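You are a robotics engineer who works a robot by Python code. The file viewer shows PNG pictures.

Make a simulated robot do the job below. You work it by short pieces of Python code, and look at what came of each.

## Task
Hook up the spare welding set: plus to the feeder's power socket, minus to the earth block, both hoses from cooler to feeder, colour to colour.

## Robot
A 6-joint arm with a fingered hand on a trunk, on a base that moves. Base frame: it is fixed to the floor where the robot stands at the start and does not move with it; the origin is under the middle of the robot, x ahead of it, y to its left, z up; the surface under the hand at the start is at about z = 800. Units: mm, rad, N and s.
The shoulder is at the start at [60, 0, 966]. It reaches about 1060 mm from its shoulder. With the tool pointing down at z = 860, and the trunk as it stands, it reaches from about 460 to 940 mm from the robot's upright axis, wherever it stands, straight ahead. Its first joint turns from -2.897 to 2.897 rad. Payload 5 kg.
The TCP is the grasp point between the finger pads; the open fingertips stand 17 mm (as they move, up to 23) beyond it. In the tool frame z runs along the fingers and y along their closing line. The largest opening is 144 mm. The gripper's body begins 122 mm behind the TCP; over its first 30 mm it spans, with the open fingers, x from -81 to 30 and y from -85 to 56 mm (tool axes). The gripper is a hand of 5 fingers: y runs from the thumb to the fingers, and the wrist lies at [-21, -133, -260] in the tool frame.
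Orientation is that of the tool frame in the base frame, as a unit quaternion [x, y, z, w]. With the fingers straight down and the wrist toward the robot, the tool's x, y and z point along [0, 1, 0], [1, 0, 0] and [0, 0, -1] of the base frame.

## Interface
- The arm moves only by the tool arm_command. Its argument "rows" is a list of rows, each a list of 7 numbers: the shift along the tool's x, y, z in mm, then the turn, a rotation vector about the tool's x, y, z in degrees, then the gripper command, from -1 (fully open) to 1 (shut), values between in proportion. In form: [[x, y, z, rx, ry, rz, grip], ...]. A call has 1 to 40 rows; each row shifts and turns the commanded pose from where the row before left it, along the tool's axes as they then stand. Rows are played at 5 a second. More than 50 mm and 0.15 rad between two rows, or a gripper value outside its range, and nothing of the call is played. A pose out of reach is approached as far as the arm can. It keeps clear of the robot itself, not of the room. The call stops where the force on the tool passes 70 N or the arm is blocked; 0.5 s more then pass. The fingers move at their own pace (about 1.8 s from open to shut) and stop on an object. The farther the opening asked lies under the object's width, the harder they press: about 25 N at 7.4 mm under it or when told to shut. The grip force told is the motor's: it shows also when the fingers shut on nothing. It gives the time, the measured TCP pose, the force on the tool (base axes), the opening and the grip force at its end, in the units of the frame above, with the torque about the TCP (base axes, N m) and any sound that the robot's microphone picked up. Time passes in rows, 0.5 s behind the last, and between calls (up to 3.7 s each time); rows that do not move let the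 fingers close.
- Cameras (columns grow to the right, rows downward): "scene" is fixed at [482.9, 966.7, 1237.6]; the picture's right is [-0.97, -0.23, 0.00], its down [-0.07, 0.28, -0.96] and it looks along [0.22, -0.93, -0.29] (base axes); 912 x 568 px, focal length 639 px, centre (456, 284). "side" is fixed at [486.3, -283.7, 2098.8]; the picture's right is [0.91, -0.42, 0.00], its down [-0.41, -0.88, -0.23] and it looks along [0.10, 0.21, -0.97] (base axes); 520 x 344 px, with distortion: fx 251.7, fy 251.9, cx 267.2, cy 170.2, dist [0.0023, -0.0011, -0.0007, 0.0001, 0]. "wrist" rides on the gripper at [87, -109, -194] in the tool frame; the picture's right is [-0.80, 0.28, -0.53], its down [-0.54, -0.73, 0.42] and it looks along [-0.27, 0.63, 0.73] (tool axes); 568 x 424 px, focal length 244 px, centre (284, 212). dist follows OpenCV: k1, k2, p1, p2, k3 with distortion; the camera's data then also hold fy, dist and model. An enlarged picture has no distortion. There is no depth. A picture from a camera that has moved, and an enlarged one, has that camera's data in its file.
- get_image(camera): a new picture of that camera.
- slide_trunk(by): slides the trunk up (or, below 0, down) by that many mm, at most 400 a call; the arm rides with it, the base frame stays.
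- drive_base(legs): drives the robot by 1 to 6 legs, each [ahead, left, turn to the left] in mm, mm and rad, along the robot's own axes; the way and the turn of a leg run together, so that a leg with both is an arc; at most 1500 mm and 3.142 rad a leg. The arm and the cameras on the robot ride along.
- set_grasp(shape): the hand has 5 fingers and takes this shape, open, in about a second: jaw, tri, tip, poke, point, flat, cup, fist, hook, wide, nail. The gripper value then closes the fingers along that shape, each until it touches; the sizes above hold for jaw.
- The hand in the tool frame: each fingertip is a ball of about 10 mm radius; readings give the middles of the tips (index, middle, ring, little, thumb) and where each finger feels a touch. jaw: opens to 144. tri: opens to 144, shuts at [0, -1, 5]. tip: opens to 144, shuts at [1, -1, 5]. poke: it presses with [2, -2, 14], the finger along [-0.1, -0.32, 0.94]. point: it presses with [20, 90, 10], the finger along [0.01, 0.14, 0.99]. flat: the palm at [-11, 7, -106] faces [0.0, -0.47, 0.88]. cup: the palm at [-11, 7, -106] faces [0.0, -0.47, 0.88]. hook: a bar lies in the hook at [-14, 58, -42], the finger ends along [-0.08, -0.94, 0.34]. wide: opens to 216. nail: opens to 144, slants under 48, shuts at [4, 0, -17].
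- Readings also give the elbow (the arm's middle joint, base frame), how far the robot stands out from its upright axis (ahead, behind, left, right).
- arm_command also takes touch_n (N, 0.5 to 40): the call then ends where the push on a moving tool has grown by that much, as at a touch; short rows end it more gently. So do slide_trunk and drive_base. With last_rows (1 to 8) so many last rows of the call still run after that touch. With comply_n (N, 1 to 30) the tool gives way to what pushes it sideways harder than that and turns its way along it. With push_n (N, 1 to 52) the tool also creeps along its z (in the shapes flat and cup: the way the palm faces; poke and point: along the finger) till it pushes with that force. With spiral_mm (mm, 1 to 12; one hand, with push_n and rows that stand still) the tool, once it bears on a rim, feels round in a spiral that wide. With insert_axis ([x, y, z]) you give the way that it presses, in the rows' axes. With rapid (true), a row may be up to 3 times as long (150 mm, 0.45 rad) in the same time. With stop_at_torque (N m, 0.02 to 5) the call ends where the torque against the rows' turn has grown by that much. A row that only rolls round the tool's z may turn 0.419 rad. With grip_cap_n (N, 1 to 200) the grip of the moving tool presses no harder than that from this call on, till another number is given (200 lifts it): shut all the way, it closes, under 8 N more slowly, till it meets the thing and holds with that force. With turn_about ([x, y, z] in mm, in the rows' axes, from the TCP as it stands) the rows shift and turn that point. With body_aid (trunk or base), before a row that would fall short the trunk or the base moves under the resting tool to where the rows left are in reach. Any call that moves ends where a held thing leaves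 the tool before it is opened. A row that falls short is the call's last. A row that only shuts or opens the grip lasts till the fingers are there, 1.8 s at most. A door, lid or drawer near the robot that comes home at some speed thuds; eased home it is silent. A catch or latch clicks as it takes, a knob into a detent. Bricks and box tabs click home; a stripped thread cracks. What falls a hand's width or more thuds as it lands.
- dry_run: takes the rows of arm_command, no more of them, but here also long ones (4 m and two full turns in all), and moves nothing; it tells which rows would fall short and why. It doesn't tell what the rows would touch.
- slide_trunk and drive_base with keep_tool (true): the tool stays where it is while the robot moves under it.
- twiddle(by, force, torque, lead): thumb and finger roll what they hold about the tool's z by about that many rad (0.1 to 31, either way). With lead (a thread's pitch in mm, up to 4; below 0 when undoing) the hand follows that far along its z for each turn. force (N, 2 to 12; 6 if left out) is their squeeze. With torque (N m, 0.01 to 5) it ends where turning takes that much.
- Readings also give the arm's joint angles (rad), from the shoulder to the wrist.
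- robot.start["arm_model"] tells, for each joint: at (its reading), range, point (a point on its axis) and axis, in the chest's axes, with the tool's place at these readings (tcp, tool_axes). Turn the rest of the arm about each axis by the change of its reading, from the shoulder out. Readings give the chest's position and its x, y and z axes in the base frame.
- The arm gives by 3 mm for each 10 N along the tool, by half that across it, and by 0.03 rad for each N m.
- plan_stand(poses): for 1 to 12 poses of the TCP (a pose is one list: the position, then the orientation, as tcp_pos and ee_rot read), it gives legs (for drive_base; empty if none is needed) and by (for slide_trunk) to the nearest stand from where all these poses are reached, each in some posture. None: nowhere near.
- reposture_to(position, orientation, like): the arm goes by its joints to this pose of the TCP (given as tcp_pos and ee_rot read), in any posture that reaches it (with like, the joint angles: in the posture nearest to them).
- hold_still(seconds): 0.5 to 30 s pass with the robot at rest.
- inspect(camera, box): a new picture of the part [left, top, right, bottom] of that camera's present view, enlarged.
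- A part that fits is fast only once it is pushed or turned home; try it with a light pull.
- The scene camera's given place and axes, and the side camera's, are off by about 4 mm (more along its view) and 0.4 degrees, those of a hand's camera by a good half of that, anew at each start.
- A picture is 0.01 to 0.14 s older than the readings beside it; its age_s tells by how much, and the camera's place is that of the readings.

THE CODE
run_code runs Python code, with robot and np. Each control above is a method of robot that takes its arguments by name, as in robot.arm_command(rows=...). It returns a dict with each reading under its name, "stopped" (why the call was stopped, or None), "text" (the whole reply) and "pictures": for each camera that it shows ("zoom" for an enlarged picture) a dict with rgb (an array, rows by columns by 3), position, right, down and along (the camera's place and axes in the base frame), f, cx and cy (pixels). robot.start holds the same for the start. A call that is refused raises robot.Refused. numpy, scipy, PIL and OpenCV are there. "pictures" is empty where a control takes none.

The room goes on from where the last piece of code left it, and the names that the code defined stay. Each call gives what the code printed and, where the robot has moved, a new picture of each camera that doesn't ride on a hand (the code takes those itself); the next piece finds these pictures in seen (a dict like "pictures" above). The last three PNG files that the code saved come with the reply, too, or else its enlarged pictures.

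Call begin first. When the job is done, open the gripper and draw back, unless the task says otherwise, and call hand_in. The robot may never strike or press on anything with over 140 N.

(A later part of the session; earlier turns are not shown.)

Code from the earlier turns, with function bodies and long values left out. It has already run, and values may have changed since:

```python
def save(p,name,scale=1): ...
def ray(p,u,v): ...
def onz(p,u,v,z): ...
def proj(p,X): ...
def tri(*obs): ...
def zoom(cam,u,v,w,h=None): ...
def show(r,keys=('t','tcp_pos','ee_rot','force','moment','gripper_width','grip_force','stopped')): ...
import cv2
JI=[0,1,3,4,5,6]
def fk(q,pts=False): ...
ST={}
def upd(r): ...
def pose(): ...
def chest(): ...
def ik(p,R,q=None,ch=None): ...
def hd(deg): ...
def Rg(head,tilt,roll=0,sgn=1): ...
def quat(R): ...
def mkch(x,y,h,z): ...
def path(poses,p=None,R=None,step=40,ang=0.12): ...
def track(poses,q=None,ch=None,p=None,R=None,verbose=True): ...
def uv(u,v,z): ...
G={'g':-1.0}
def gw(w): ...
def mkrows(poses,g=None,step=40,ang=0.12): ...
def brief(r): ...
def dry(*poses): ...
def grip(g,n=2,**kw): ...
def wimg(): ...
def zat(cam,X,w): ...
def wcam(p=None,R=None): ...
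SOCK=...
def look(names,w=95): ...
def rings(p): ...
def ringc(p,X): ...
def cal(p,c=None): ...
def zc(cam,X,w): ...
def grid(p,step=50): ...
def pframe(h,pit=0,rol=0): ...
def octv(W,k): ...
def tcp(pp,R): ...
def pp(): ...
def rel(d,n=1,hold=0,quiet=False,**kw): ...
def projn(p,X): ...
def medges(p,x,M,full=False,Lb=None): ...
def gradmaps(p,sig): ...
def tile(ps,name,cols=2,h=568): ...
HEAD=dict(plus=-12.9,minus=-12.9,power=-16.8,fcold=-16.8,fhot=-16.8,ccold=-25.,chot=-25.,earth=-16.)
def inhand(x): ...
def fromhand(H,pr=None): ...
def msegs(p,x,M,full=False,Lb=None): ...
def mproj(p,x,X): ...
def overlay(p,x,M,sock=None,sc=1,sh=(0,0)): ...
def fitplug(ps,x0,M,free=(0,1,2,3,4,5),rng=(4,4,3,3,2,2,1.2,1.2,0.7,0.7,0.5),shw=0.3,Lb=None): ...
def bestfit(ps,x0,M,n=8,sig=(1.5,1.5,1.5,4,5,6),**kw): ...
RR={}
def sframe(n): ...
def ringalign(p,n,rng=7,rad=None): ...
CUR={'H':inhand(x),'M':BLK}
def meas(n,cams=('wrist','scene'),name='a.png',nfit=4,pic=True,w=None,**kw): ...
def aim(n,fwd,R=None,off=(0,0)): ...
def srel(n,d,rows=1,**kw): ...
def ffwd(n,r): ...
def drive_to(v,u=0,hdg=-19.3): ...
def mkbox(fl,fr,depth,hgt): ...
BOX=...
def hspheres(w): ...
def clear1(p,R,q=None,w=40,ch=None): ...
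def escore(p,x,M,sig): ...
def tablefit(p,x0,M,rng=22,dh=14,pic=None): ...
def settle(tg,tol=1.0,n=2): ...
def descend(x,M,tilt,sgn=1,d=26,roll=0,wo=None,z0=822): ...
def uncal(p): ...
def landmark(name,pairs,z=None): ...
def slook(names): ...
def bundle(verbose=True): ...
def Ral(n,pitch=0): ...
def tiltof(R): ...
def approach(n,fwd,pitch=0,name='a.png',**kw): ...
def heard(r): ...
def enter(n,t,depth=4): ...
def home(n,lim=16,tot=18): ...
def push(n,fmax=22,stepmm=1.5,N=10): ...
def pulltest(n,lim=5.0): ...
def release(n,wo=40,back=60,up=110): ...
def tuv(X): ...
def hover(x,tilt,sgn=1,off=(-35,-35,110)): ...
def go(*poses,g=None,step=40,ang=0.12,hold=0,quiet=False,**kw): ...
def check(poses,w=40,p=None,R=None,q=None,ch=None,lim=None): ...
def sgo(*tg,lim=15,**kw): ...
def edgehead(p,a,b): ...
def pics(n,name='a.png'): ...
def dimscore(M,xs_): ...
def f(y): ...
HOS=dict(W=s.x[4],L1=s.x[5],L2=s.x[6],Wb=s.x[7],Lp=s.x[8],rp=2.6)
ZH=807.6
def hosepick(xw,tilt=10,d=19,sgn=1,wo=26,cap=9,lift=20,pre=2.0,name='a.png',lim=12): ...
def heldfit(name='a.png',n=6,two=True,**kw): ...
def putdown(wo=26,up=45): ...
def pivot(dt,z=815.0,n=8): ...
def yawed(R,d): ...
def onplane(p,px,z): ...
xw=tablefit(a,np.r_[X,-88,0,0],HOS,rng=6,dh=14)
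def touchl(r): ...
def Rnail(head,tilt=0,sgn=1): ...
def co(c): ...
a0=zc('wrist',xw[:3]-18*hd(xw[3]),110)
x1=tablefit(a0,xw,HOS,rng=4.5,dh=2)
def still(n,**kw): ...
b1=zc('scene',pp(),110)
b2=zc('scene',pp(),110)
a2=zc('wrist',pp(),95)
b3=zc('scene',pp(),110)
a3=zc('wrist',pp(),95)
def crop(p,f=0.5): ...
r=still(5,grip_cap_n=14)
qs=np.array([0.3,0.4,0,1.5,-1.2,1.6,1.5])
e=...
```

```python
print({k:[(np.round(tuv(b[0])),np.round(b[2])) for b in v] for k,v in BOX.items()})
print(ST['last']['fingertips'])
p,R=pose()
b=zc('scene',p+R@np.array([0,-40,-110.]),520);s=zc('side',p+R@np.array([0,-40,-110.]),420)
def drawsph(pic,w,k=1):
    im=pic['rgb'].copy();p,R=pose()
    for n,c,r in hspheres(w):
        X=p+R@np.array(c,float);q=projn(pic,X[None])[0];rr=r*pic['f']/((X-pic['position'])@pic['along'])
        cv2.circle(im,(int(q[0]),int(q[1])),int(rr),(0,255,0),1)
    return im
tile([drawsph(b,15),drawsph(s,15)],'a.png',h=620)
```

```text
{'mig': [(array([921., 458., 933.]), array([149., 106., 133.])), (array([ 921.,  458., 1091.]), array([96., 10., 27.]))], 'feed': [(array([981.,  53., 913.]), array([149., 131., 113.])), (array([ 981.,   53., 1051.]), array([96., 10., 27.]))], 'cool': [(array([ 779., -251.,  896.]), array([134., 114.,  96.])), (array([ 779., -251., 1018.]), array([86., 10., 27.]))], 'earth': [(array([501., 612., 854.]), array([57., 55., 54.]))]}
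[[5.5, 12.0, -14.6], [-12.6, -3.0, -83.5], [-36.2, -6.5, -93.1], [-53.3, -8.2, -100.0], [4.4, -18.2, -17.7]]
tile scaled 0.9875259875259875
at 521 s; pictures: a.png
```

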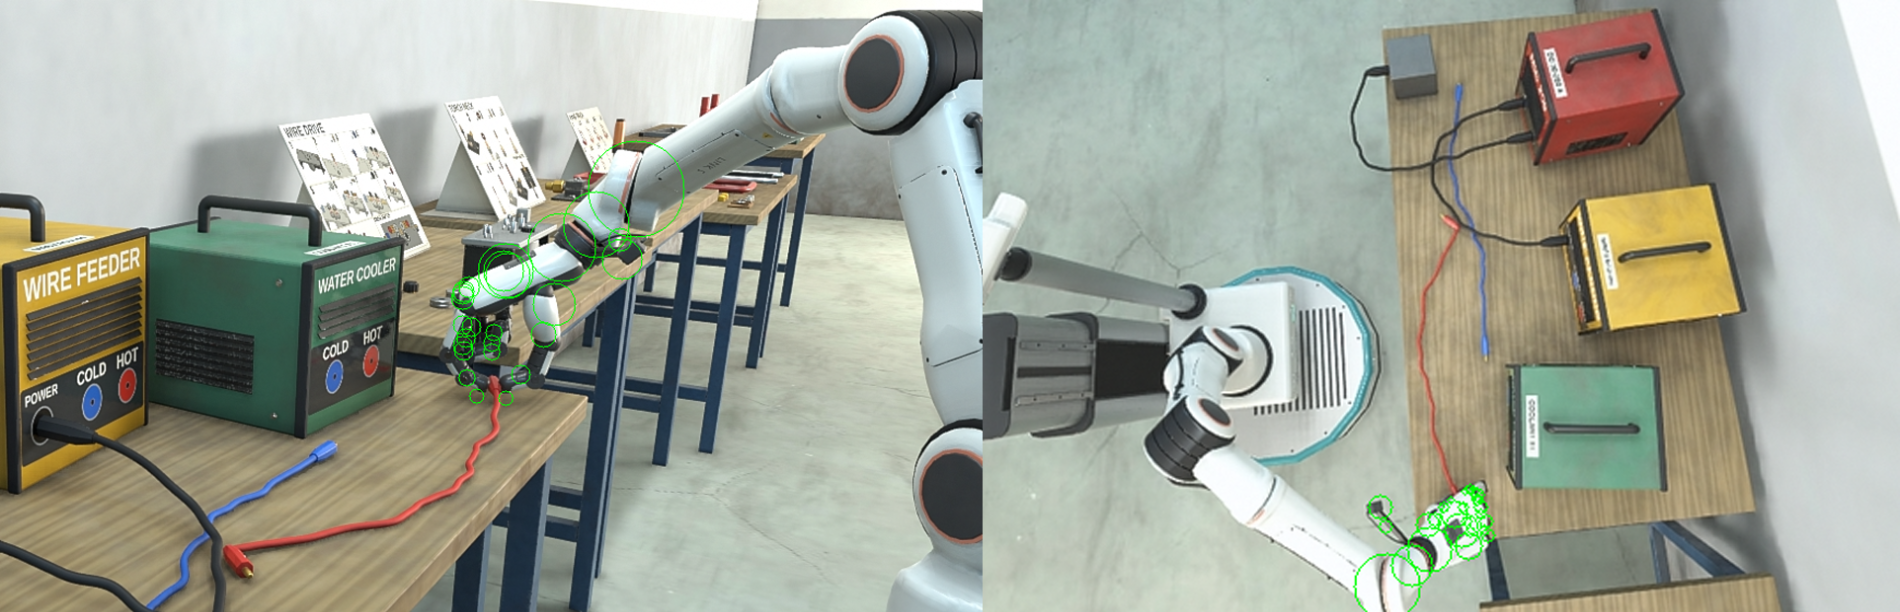

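```python
def hspheres(w):
    a=w/2
    return [('idx',(4,a+10,-16),10),('idx',(4,a+33,-27),13),('idx',(5,a*.6+44,-55),13),('idx',(9,a*.3+48,-85),12),('mcp',(12,50,-120),15),
    ('thb',(3,-a-10,-17),10),('thb',(2,-a-36,-21),13),('thb',(0,-a*.5-50,-65),15),('thb',(5,-58,-120),27),
    ('mcp',(-13,48,-120),14),('mcp',(-38,45,-118),14),('mcp',(-64,38,-118),15),('pip',(-13,40,-50),13),('pip',(-38,35,-55),13),('pip',(-64,28,-66),13),
    ('dip',(-13,5,-42),12),('dip',(-37,3,-48),12),('dip',(-57,0,-61),12),('palm',(-25,0,-150),35),('palm',(5,0,-150),28),('palm',(-55,0,-145),27),('palm',(-21,-60,-185),42),
    ('wrist',(-21,-95,-215),40),('wrist',(-21,-133,-260),55),('cam',(87,-109,-194),21),('cam',(55,-110,-210),14)]
for h in (-95,-88,-75,-60):
  for (u,v) in [(480,-400),(495,-400),(510,-400),(480,-430),(495,-430),(510,-360),(495,-360)]:
    P=tcp(uv(u,v,812),Rnail(h,23,1));q,e=ik(*P,qs)
    print(h,u,v,round(e,1),{k:(round(x[0]),x[1]) for k,x in clear1(*P,q,27,None).items() if x[0]<60})
```

```text
-95 480 -400 0.0 {'cool': (7, 'wrist'), 'table': (13, 'dip')}
-95 495 -400 0.0 {'cool': (-6, 'wrist'), 'table': (13, 'dip')}
-95 510 -400 0.0 {'cool': (-17, 'wrist'), 'table': (13, 'dip')}
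-95 480 -430 0.0 {'cool': (4, 'wrist'), 'table': (13, 'dip')}
-95 495 -430 0.0 {'cool': (-8, 'wrist'), 'table': (13, 'dip')}
-95 510 -360 0.0 {'cool': (-14, 'wrist'), 'table': (13, 'dip')}
-95 495 -360 0.0 {'cool': (-2, 'wrist'), 'table': (13, 'dip')}
-88 480 -400 0.0 {'cool': (25, 'wrist'), 'table': (13, 'dip')}
-88 495 -400 0.0 {'cool': (12, 'wrist'), 'table': (13, 'dip')}
-88 510 -400 0.0 {'cool': (-2, 'wrist'), 'table': (13, 'dip')}
-88 480 -430 0.0 {'cool': (22, 'wrist'), 'table': (13, 'dip')}
-88 495 -430 0.0 {'cool': (9, 'wrist'), 'table': (13, 'dip')}
-88 510 -360 0.0 {'cool': (-2, 'cam'), 'table': (13, 'dip')}
-88 495 -360 0.0 {'cool': (11, 'cam'), 'table': (13, 'dip')}
-75 480 -400 0.0 {'cool': (34, 'cam'), 'table': (13, 'dip')}
-75 495 -400 0.0 {'cool': (20, 'cam'), 'table': (13, 'dip')}
-75 510 -400 0.0 {'cool': (6, 'cam'), 'table': (13, 'dip')}
-75 480 -430 0.0 {'cool': (38, 'cam'), 'table': (13, 'dip')}
-75 495 -430 0.0 {'cool': (25, 'cam'), 'table': (13, 'dip')}
-75 510 -360 0.0 {'cool': (9, 'cam'), 'table': (13, 'dip')}
-75 495 -360 0.0 {'cool': (24, 'cam'), 'table': (13, 'dip')}
-60 480 -400 0.0 {'cool': (54, 'cam'), 'table': (13, 'dip')}
-60 495 -400 0.0 {'cool': (40, 'cam'), 'table': (13, 'dip')}
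-60 510 -400 0.0 {'cool': (25, 'cam'), 'table': (13, 'dip')}
-60 480 -430 0.0 {'cool': (52, 'cam'), 'table': (13, 'dip')}
-60 495 -430 0.0 {'cool': (37, 'cam'), 'table': (13, 'dip')}
-60 510 -360 0.0 {'cool': (29, 'cam'), 'table': (13, 'dip')}
-60 495 -360 0.0 {'cool': (44, 'cam'), 'table': (13, 'dip')}
at 521 s; pictures: none, as the robot has not moved
```

```python
Rc=pose()[1]
CUR['H']=inhand(np.r_[pp()+18*hd(-88)-[0,0,2],-88,2,30])
sgo(tcp(uv(510,-405,850),yawed(Rc,4)),tcp(uv(493,-412,835),yawed(Rc,8)),step=8,ang=0.05,hold=1,lim=8)
def putdown(wo=28,up=50):
    h=pp()[2]-806
    if h>14: rel([0,0,-(h-14)],n=3,quiet=True);h=14
    r=rel([0,0,-h],n=8,touch_n=2.5,quiet=True);print('put',pp(),ST['gripper_width'])
    x=fromhand(CUR['H']);grip(gw(wo),3);rel([0,0,up],n=4,hold=1,quiet=True);return np.r_[x[:2],ZH,x[3],0,0]
x0=putdown()
a=zc('wrist',x0[:3]-15*hd(x0[3]),130);xw=tablefit(a,x0,HOS,rng=9,dh=14)
tile([overlay(a,xw,HOS),zc('scene',uv(500,-250,810),420)],'a.png',h=560);print(tuv(xw[:3]))
```

```text
q [ 0.89  0.42  1.58  0.39  1.34 -2.09] maxdq 0.12 ikerr 0.0 min|j6| 1.21 minj2 0.39 {'table': (49, 'dip')}
t523.3 p[ 331.2 -553.6  818.7] F[0.5, -0.4, 0.2] M[0.01, 0.01, 0.01] w6.7 gf13.9 q[ 0.89  0.41  1.59  0.39  1.32 -2.08] stop:None ['touch: [[4.6, 4.4, -14.9], -, -, -, [3.6, -9.3, -15.5]]']
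put [ 328.91 -548.42  810.94] 6.6
t528.2 p[ 331.  -551.6  794.3] F[-0.1, 0.1, 0.0] M[0.0, -0.01, 0.01] w29.5 gf0.1 q[ 0.89  0.43  1.61  0.42  1.28 -2.11] stop:None ['mean force: [0.04, 0.02, 0.44]']
table fit [ 324.17 -558.27  807.6   -95.94    0.    -12.18] score 42
[ 490.47 -419.76  807.6 ]
at 530 s; pictures: scene, side, a.png
```

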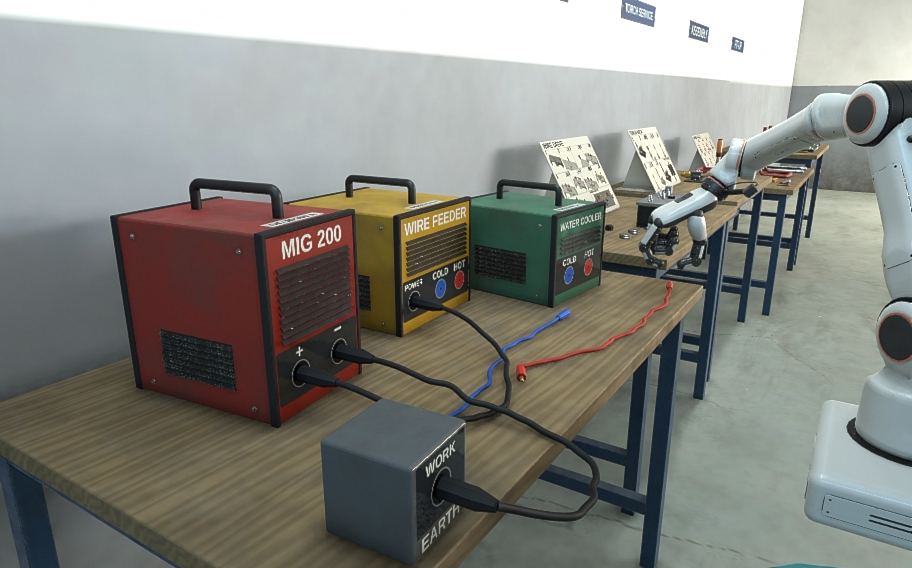

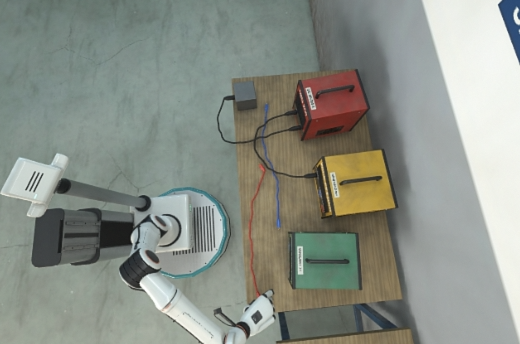

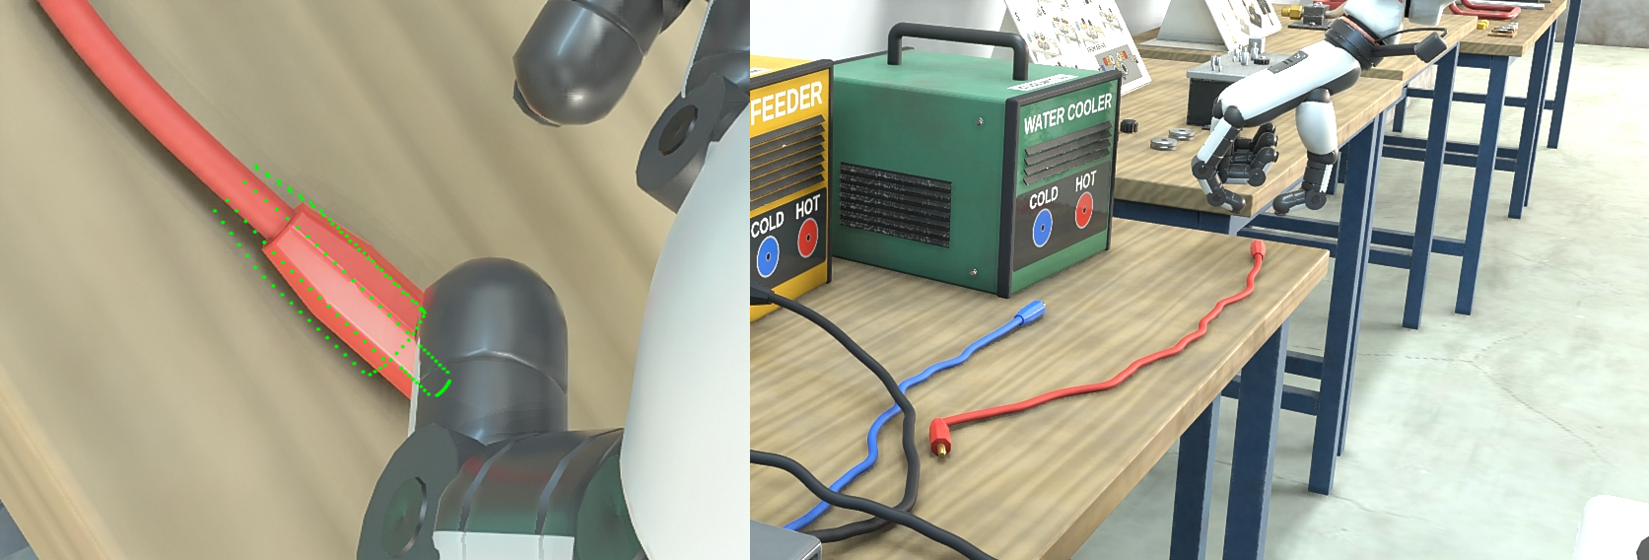

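```python
Rc=pose()[1];xg=np.r_[xw[:3]+11*hd(xw[3]),xw[3],0,0];gp=xg[:3]-19*hd(xg[3]);Pup=np.r_[gp[:2],950]
Rn=Rnail(-82,23,1)
seq=[tcp(Pup,Rc),tcp(Pup,yawed(Rc,-60)),tcp(Pup,yawed(Rc,-120)),tcp(Pup,Rn),tcp([*gp[:2],870],Rn),tcp([*gp[:2],832],Rn)]
check(seq+[tcp([*gp[:2],812],Rn)],27)
sgo(*seq,hold=2,quiet=True,lim=12)
a0=zc('wrist',xg[:3]-12*hd(xg[3]),95);xw=tablefit(a0,xg,HOS,rng=9,dh=6)
tile([overlay(a0,xw,HOS),zc('scene',pp()+[0,0,100],520)],'a.png',h=560);print(tuv(xw[:3]))
```

```text
q [ 0.33  0.48  1.61 -1.25  1.69  2.24] maxdq 0.32 ikerr 0.0 min|j6| 0.74 minj2 -0.01 {'cool': (23, 'cam'), 'table': (13, 'dip')}
q [ 0.33  0.46  1.6  -1.27  1.73  2.19] maxdq 0.32 ikerr 0.0 min|j6| 0.74 minj2 -0.01 {'cool': (31, 'cam'), 'table': (33, 'dip')}
table fit [ 325.69 -571.22  807.6   -93.18    0.      1.31] score 88
[ 496.18 -431.47  807.6 ]
at 537 s; pictures: scene, side, a.png
```

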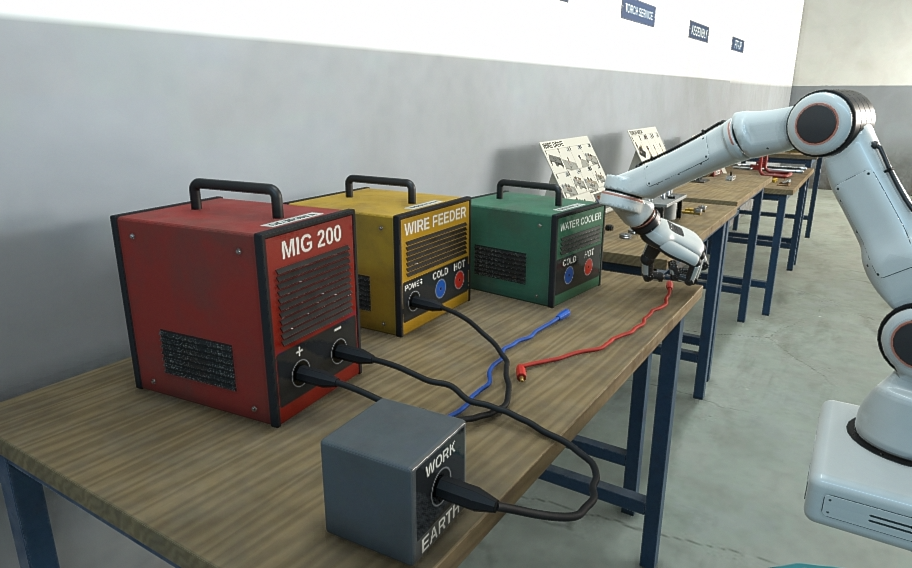

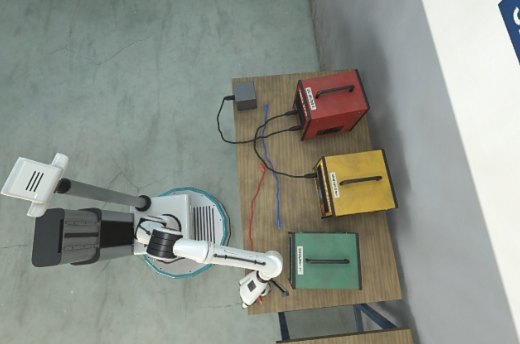

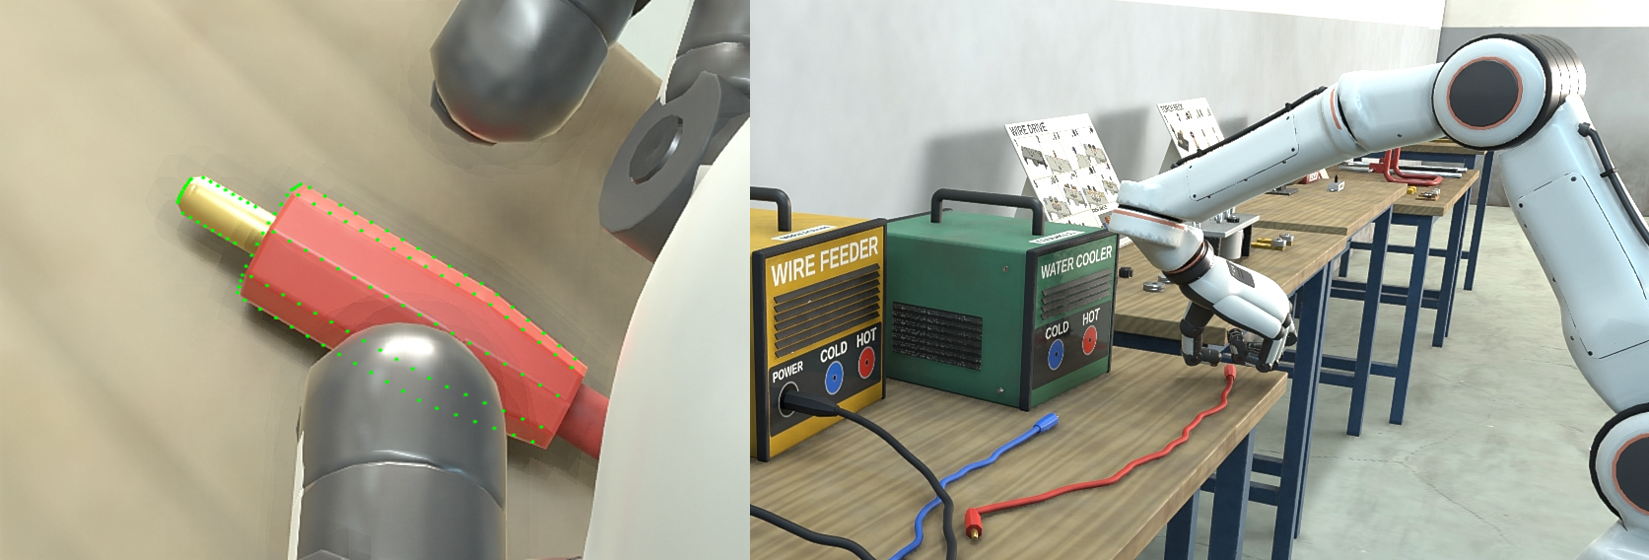

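```python
def nailpick(xw,Rn,d=19,lift=18,name='a.png',lim=8,cap2=12):
    gp=xw[:3]-d*hd(xw[3])
    check([tcp([*gp[:2],822],Rn),tcp([*gp[:2],811],Rn)],27,lim=lim)
    go(tcp([*gp[:2],824],Rn),step=8,ang=0.04,touch_n=4,hold=1,quiet=True)
    a0=zc('wrist',xw[:3]-12*hd(xw[3]),95);x1=tablefit(a0,xw,HOS,rng=3,dh=2)
    e=(x1[:3]-d*hd(x1[3]))-pp();print('corr',e)
    if np.linalg.norm(e[:2])>6: raise RuntimeError('large correction')
    rel([e[0],e[1],-6],n=2,quiet=True)
    ax=[float(v) for v in pose()[1].T@[0,0,-1]]
    r=still(8,push_n=3,insert_axis=ax)
    b1=zc('scene',pp(),110);a1=zc('wrist',pp()+5*hd(xw[3]),95)
    G['g']=1.0;r=still(8,push_n=3,grip_cap_n=5,insert_axis=ax)
    r=rel([0,0,lift],n=max(2,int(lift/8)),hold=2);print(touchl(r))
    r=still(4,grip_cap_n=cap2)
    a3=zc('wrist',pp()+5*hd(xw[3]),95);b3=zc('scene',pp(),110)
    x,sh,e=bestfit([a3],np.r_[pp()+d*hd(x1[3])-[0,0,3],x1[3],2,30],HOS,n=6,free=(0,1,3,4,5));print('held',x,e,pframe(x[3]).T@(x[:3]-pp()))
    CUR.update(H=inhand(x),M=HOS)
    tile([a1,crop(b1),overlay(a3,x,HOS),crop(b3)],name,cols=2,h=500)
nailpick(xw,Rnail(-87,23,1))
```

```text
q [ 0.33  0.53  1.54 -1.26  1.78  2.24] maxdq 0.08 ikerr 0.0 min|j6| 1.78 minj2 0.52 {'cool': (16, 'wrist'), 'table': (12, 'dip')}
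table fit [ 324.12 -571.44  807.6   -93.05    0.      1.17] score 90
corr [ -0.5   -0.78 -17.63]
t540.8 p[ 324.6 -556.5  795.1] F[0.0, 1.2, 3.6] M[0.04, -0.12, 0.01] w29.3 gf0.0 q[ 0.34  0.52  1.54 -1.25  1.77  2.24] stop:None ['mean force: [0.29, 0.0, 0.77]', 'touch: [-, -, -, -, [-2.2, -28.2, -7.6]]']
   [ 325.74 -553.23  811.63] [3.2, 24.8, -16.8] [2.9, -25.2, -17.8] ['touch: [-, -, -, -, [-2.2, -28.2, -7.6]]']
t543.6 p[ 324.1 -557.   794.9] F[1.0, 0.6, 2.8] M[-0.01, -0.06, 0.02] w9.6 gf5.1 q[ 0.34  0.53  1.54 -1.25  1.77  2.23] stop:None ['mean force: [0.59, 0.22, 2.71]', 'touch: [[4.9, 4.5, -15.4], -, -, -, [1.3, -14.2, -14.9]]']
   [ 325.29 -553.78  811.43] [4.6, 12.9, -15.6] [3.8, -18.9, -18.7] ['touch: [[4.9, 4.5, -15.4], -, -, -, [1.3, -14.2, -14.9]]']
t544.8 p[ 324.1 -556.4  811.3] F[-0.6, -0.6, -0.2] M[-0.02, -0.01, -0.01] w9.0 gf3.2 q[ 0.34  0.51  1.52 -1.26  1.81  2.2 ] stop:None ['mean force: [0.13, 0.03, 0.28]', 'touch: [[5.2, 5.1, -15.4], -, -, -, [1.5, -10.2, -15.5]]']
['touch: [[5.2, 5.1, -15.4], -, -, -, [1.5, -10.2, -15.5]]']
t545.7 p[ 324.1 -556.4  811.3] F[0.4, -0.2, -1.0] M[-0.02, 0.0, -0.04] w8.7 gf5.6 q[ 0.34  0.51  1.52 -1.26  1.81  2.2 ] stop:None ['mean force: [-0.07, 0.3, -0.37]', 'touch: [[4.7, 4.6, -15.1], -, -, -, [2.0, -9.5, -15.7]]']
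   [ 325.29 -553.18  827.83] [4.8, 13.3, -14.3] [3.1, -18.6, -18.2] ['touch: [[4.7, 4.6, -15.1], -, -, -, [2.0, -9.5, -15.7]]']
held [ 328.69 -571.69  824.83  -88.83    3.6    44.09] 97.50457777869315 [18.57  3.03 -3.  ]
at 546 s; pictures: scene, side, a.png
```

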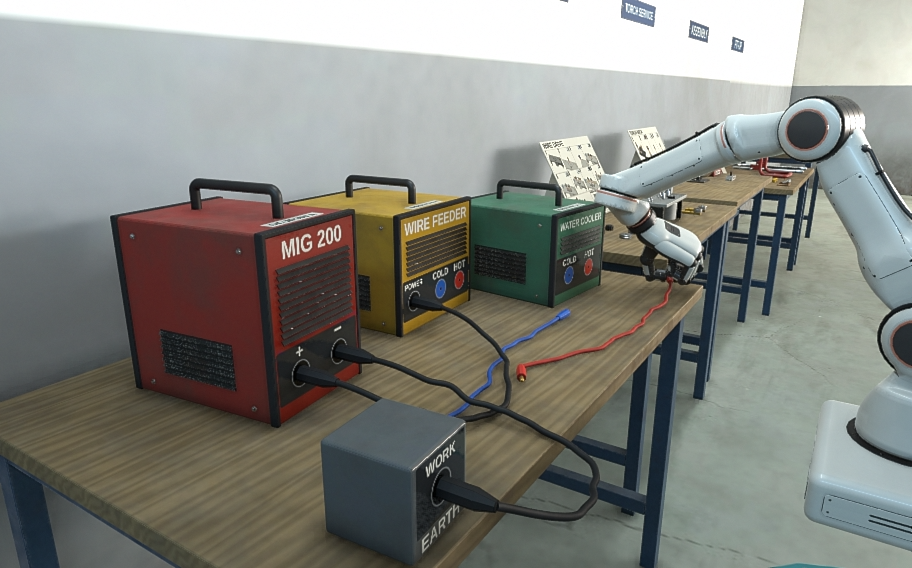

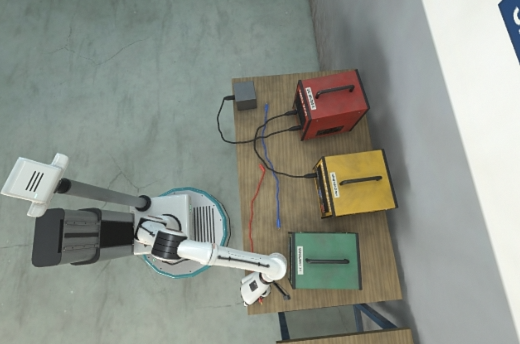

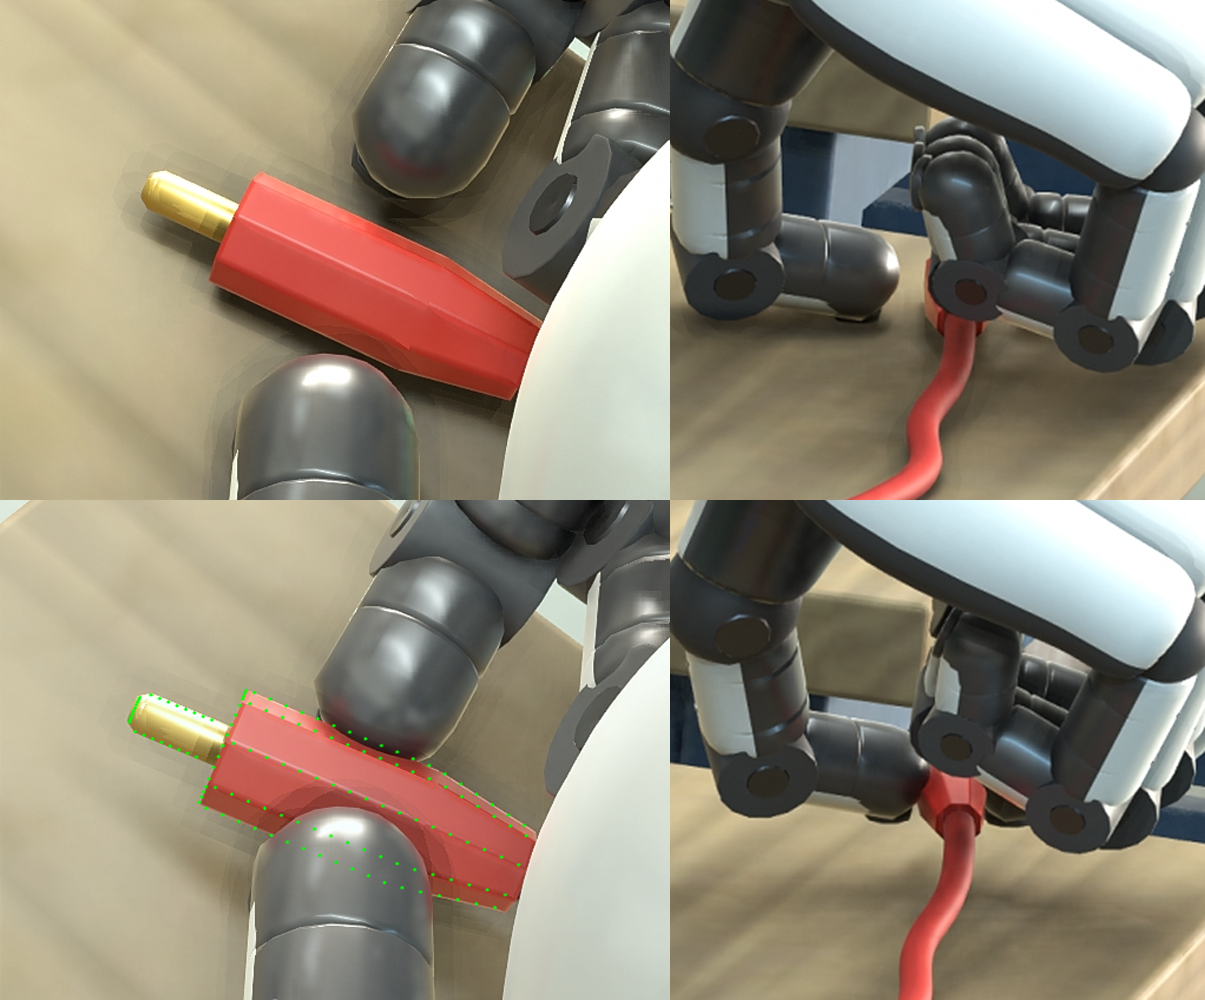

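```python
r=still(6,grip_cap_n=14)
r=still(6)
x=heldfit()
```

```text
t547.0 p[ 324.1 -556.5  811.2] F[0.5, 0.6, 0.1] M[-0.05, -0.01, 0.04] w8.7 gf6.8 q[ 0.34  0.51  1.52 -1.26  1.81  2.2 ] stop:None ['mean force: [0.23, 0.12, -0.4]', 'touch: [[4.8, 5.4, -14.9], -, -, -, [2.0, -9.6, -15.9]]']
   [ 325.29 -553.28  827.73] [4.8, 13.3, -14.3] [3.7, -18.6, -17.9] ['touch: [[4.8, 5.4, -14.9], -, -, -, [2.0, -9.6, -15.9]]']
t548.3 p[ 324.1 -556.5  811.2] F[0.0, 0.0, -0.4] M[-0.01, -0.02, -0.01] w8.7 gf6.1 q[ 0.34  0.51  1.52 -1.26  1.81  2.2 ] stop:None ['mean force: [0.07, 0.01, -0.5]', 'touch: [[4.5, 6.1, -14.3], -, -, -, [2.4, -10.1, -15.9]]']
   [ 325.29 -553.28  827.73] [4.8, 13.3, -14.3] [3.7, -18.6, -17.9] ['touch: [[4.5, 6.1, -14.3], -, -, -, [2.4, -10.1, -15.9]]']
held [ 332.86 -570.99  832.5   -87.78    5.84   56.49] score 142 face-pinch [18.38  6.88  2.91] tilt 22.8 [-1.11  0.56]
at 548 s; pictures: scene, side, a.png
```

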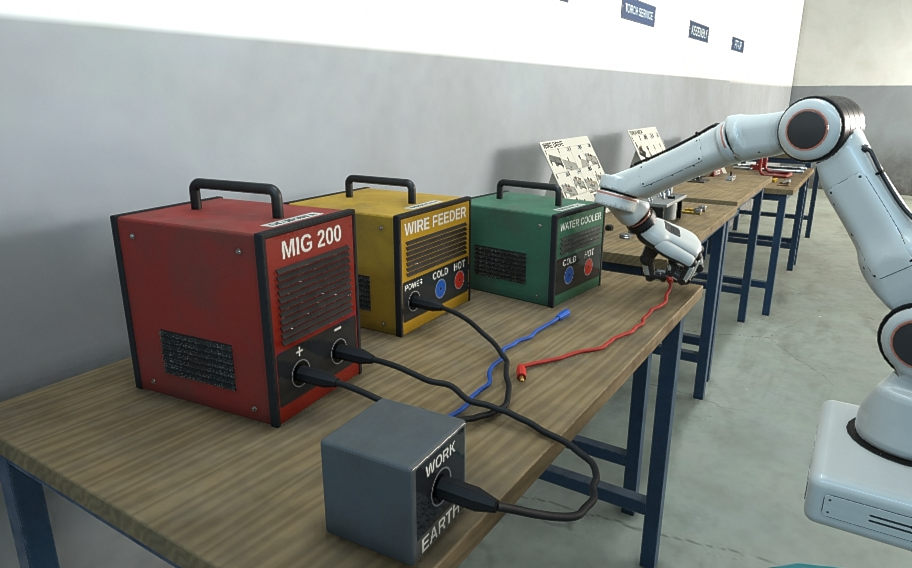

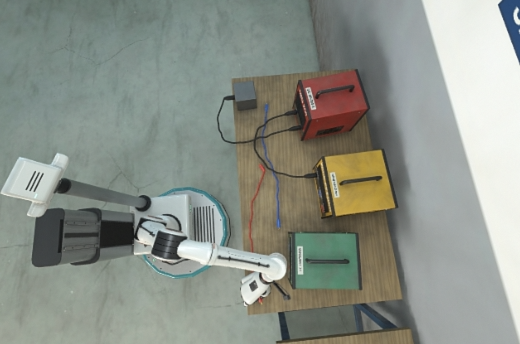

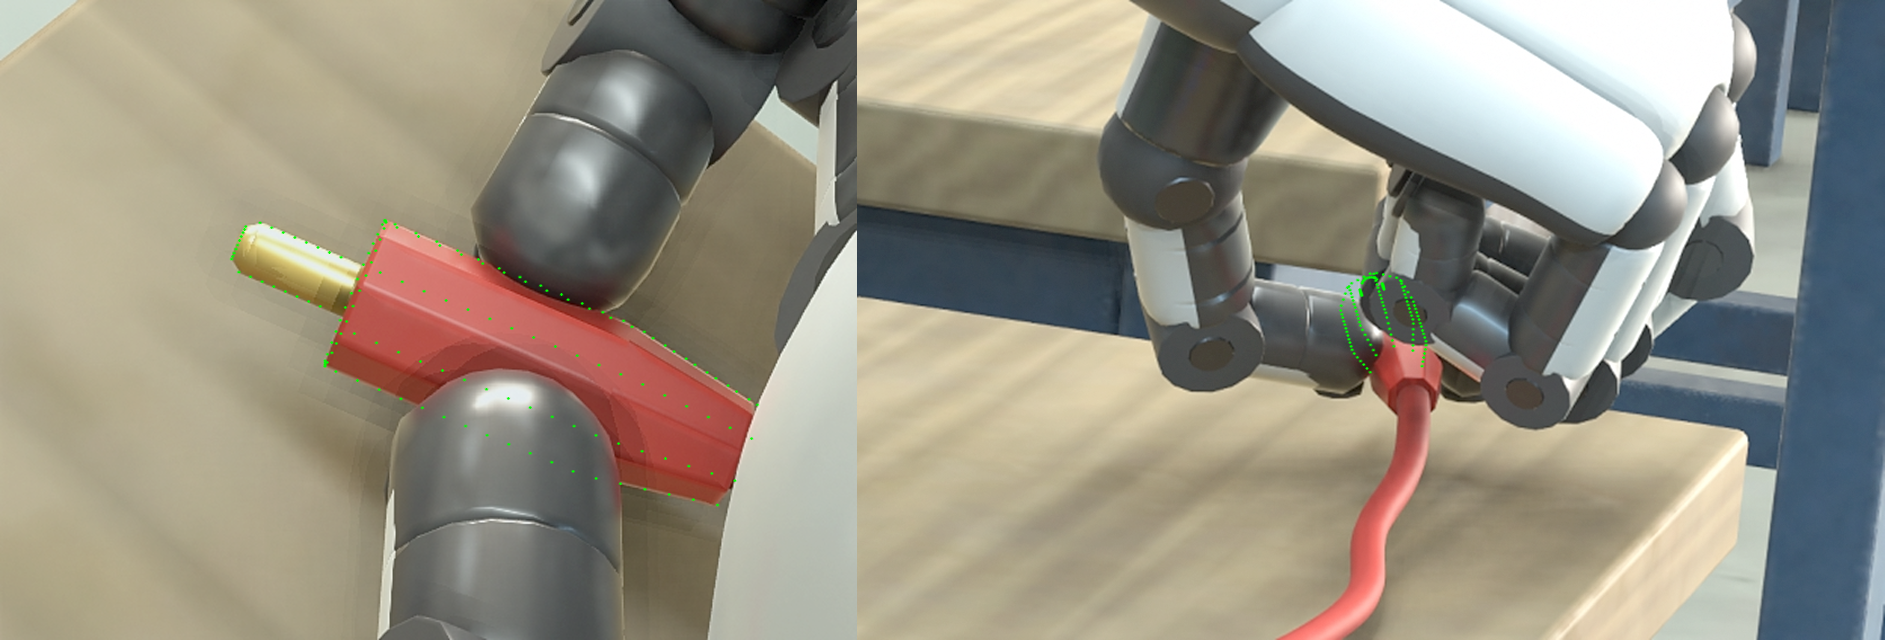

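```python
def wfit(name='a.png',dz=None,extra=()):
    x0=fromhand(CUR['H'])
    if dz is not None:
        x0[:3]=pp()+pframe(x0[3],x0[4])@[18.5,2.5,dz]
    a=zc('wrist',x0[:3]-8*hd(x0[3]),95)
    x,sh,e=bestfit([a],x0,HOS,n=6,free=(0,1,3,4,5));CUR['H']=inhand(x)
    print('held',x,'score %.0f'%e,pframe(x[3],x[4]).T@(x[:3]-pp()),'tilt %.1f'%tiltof(pose()[1]),'w',ST['gripper_width'],'gf',ST['last']['grip_force'])
    if name: tile([overlay(a,x,HOS)]+list(extra),name,h=520)
    return x
x=wfit(None,dz=-4.5)
Rc=pose()[1]
r=sgo(tcp(uv(520,-385,836),yawed(Rc,18)),step=4,ang=0.03,hold=2,lim=10)
x=wfit(None)
r=sgo(tcp(uv(550,-345,842),yawed(Rc,42)),step=4,ang=0.03,hold=2,lim=10)
x=wfit(extra=[zc('scene',uv(520,-150,830),500)])
```

```text
held [ 328.74 -571.77  825.14  -89.04    3.74   44.09] score 107 [18.33  3.15 -3.8 ] tilt 22.8 w 8.7 gf 6.1
q [ 0.27  0.4   1.67 -1.26  1.58  2.16] maxdq 0.08 ikerr 0.0 min|j6| 1.58 minj2 0.40 {'cool': (20, 'cam'), 'table': (32, 'dip')}
t551.0 p[ 364.6 -538.9  819.4] F[-0.5, 0.2, -0.8] M[-0.01, -0.02, -0.01] w8.6 gf6.9 q[ 0.27  0.41  1.66 -1.26  1.59  2.15] stop:None ['mean force: [0.4, -0.13, -0.35]', 'touch: [[4.7, 4.7, -15.4], -, -, -, [2.1, -10.2, -16.5]]']
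held [ 372.34 -554.9   833.31  -71.14    3.9    43.7 ] score 93 [20.62  0.77 -4.03] tilt 22.8 w 8.6 gf 6.9
q [ 0.22  0.26  1.85 -1.24  1.24  2.08] maxdq 0.12 ikerr 0.0 min|j6| 1.24 minj2 0.26 {'cool': (24, 'cam'), 'table': (39, 'dip')}
t554.5 p[ 405.3 -508.7  826.9] F[-0.3, 0.4, 0.0] M[0.0, 0.0, -0.01] w8.6 gf6.2 q[ 0.22  0.25  1.86 -1.24  1.23  2.09] stop:None ['mean force: [0.46, 0.06, -0.5]', 'touch: [[5.2, 5.3, -14.9], -, -, -, [2.1, -9.8, -15.1]]']
held [ 419.8  -519.29  840.87  -47.39    4.33   44.55] score 94 [20.61  2.33 -4.13] tilt 22.9 w 8.6 gf 6.2
at 555 s; pictures: scene, side, a.png
```

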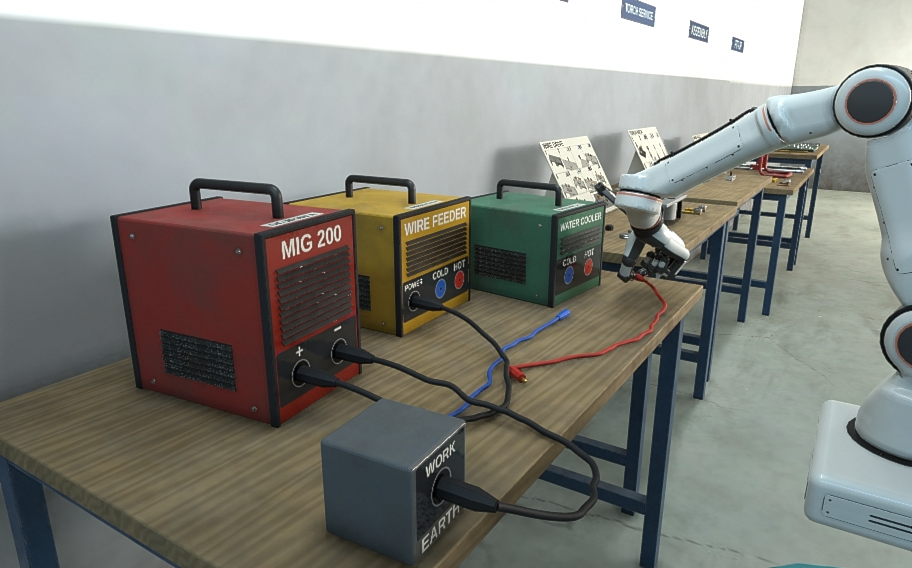

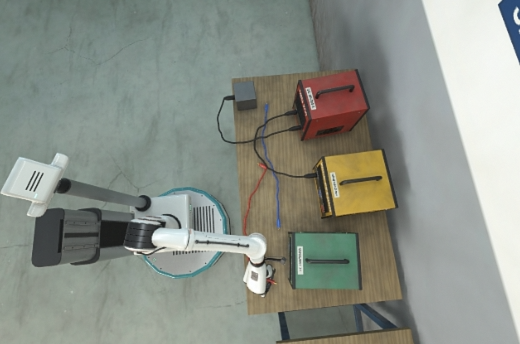

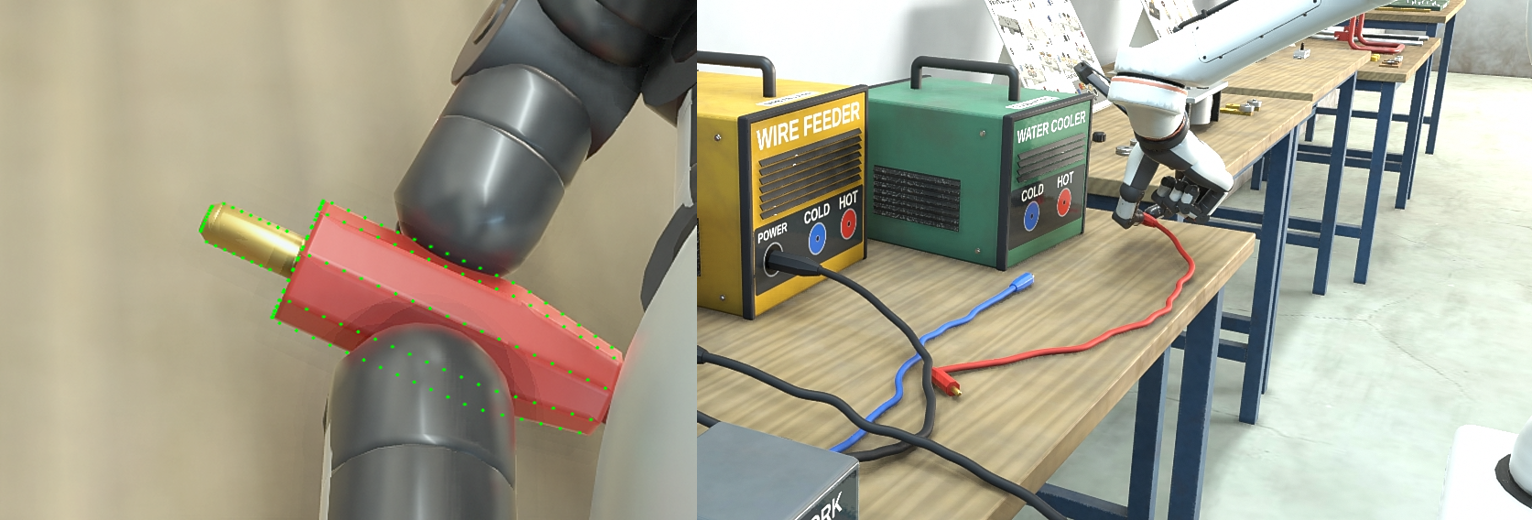

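```python
n='chot'
tg=aim(n,-25,Ral(n,2))
r=sgo(tg,step=4,ang=0.03,hold=2,lim=5)
x,t=meas(n)
```

```text
q [ 0.16  0.17  1.9  -1.16  1.03  1.86] maxdq 0.08 ikerr 0.0 min|j6| 1.03 minj2 0.17 {'cool': (42, 'cam'), 'table': (51, 'dip')}
t558.8 p[ 461.4 -465.3  843.8] F[-0.1, -0.4, -0.2] M[0.02, 0.0, 0.0] w8.6 gf6.6 q[ 0.16  0.17  1.9  -1.17  1.03  1.87] stop:None ['mean force: [-0.24, -0.06, -0.37]', 'touch: [[4.9, 4.9, -15.0], -, -, -, [2.0, -9.3, -15.1]]']
tip(fwd,left,up) [-23.98  -1.29  -1.16] dyaw -0.7 pitch 2.9 roll 45.3 | pinch [-58.19  -4.97   1.81] | sh [0.04 0.02] score 155 rings [array([ 0.2, -1.6, 18.9, 41. ]), array([-0.2,  0. , 19. , 62. ])]
at 559 s; pictures: scene, side, a.png
```

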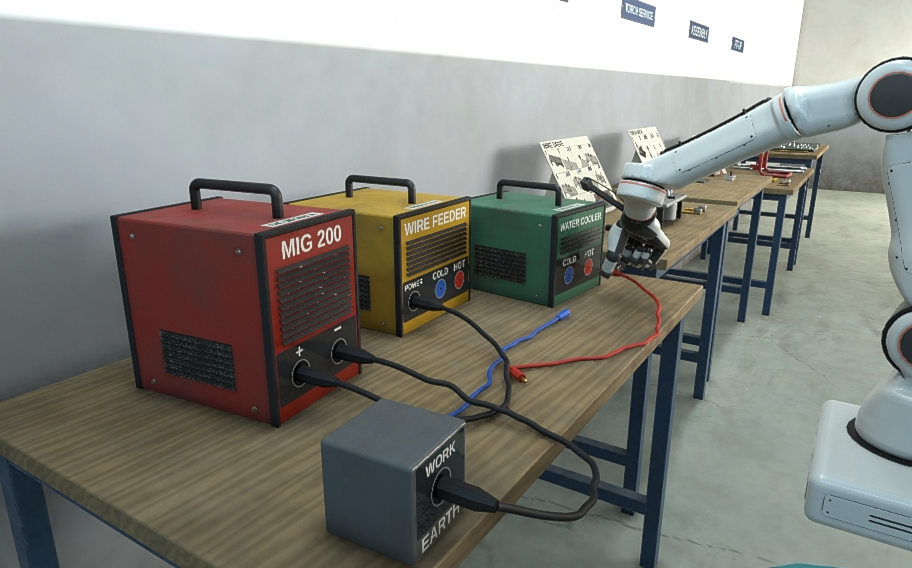

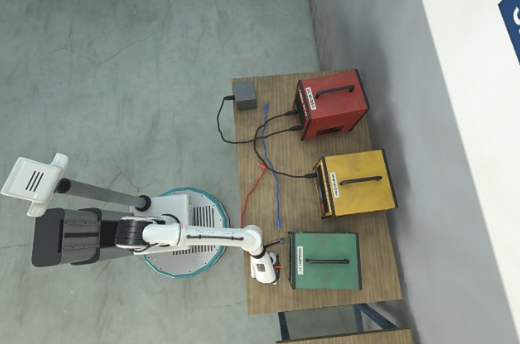

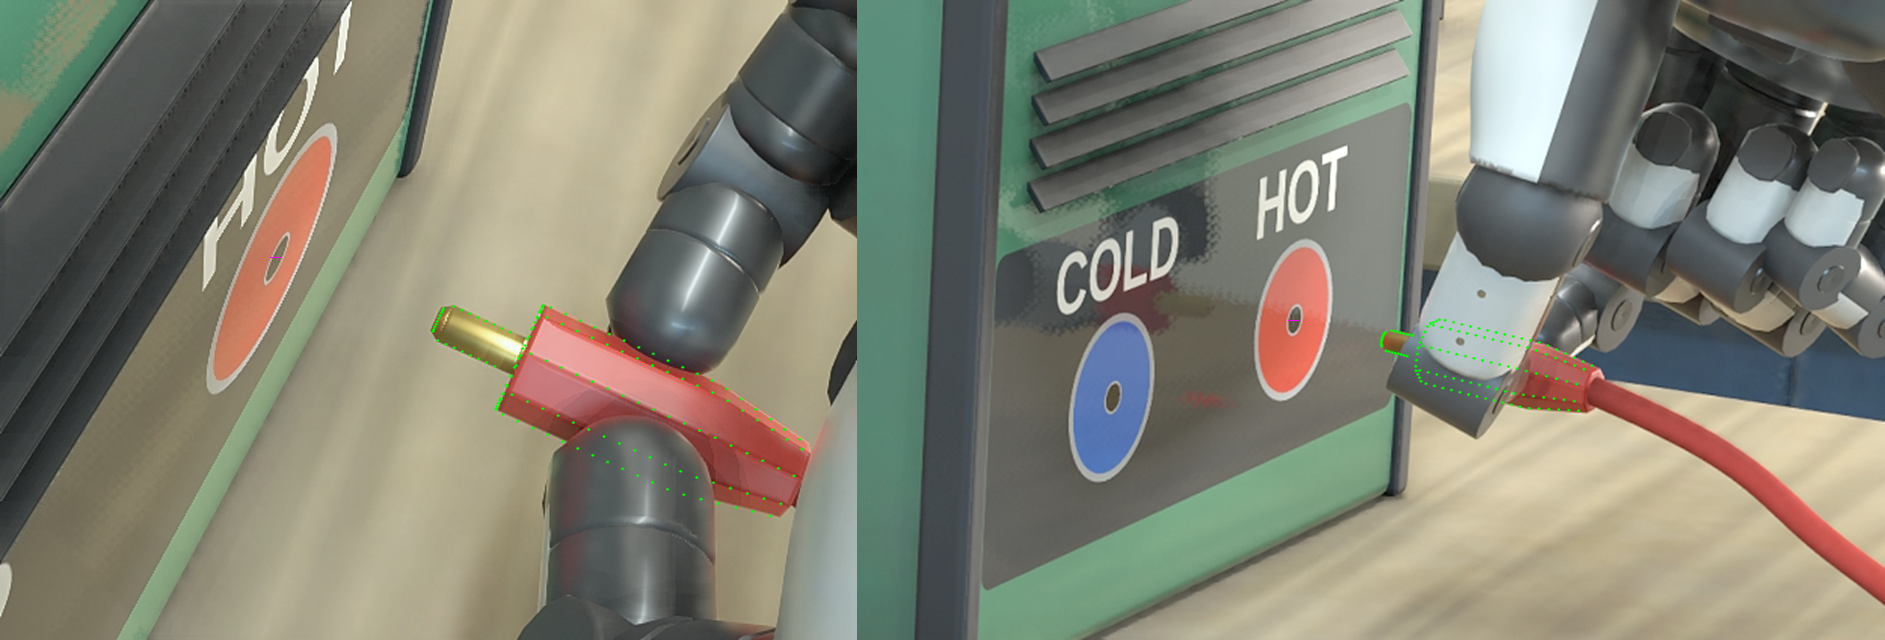

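```python
for k in ('fcold','fhot','ccold','chot'): RR[k]=19.0
srel(n,[-t[0]-14,-t[1],-t[2]],3,hold=2)
x,t=meas(n)
```

```text
t559.9 pinch [-46.9   -3.76   3.11] F(sock) [ 0.8  -0.06 -0.9 ] w8.6 gf5.8 tips [4.8, 13.3, -14.3] [3.7, -18.6, -17.9] ['mean force: [0.2, -0.21, -0.12]']
tip(fwd,left,up) [-13.85   0.01   0.1 ] dyaw -0.9 pitch 2.9 roll 44.9 | pinch [-46.9   -3.76   3.11] | sh [-0.09  0.05] score 151 rings [array([ 0.2, -0.8, 19. , 24.7]), array([-0.2,  0. , 19. , 53.1])]
at 560 s; pictures: scene, side, a.png
```

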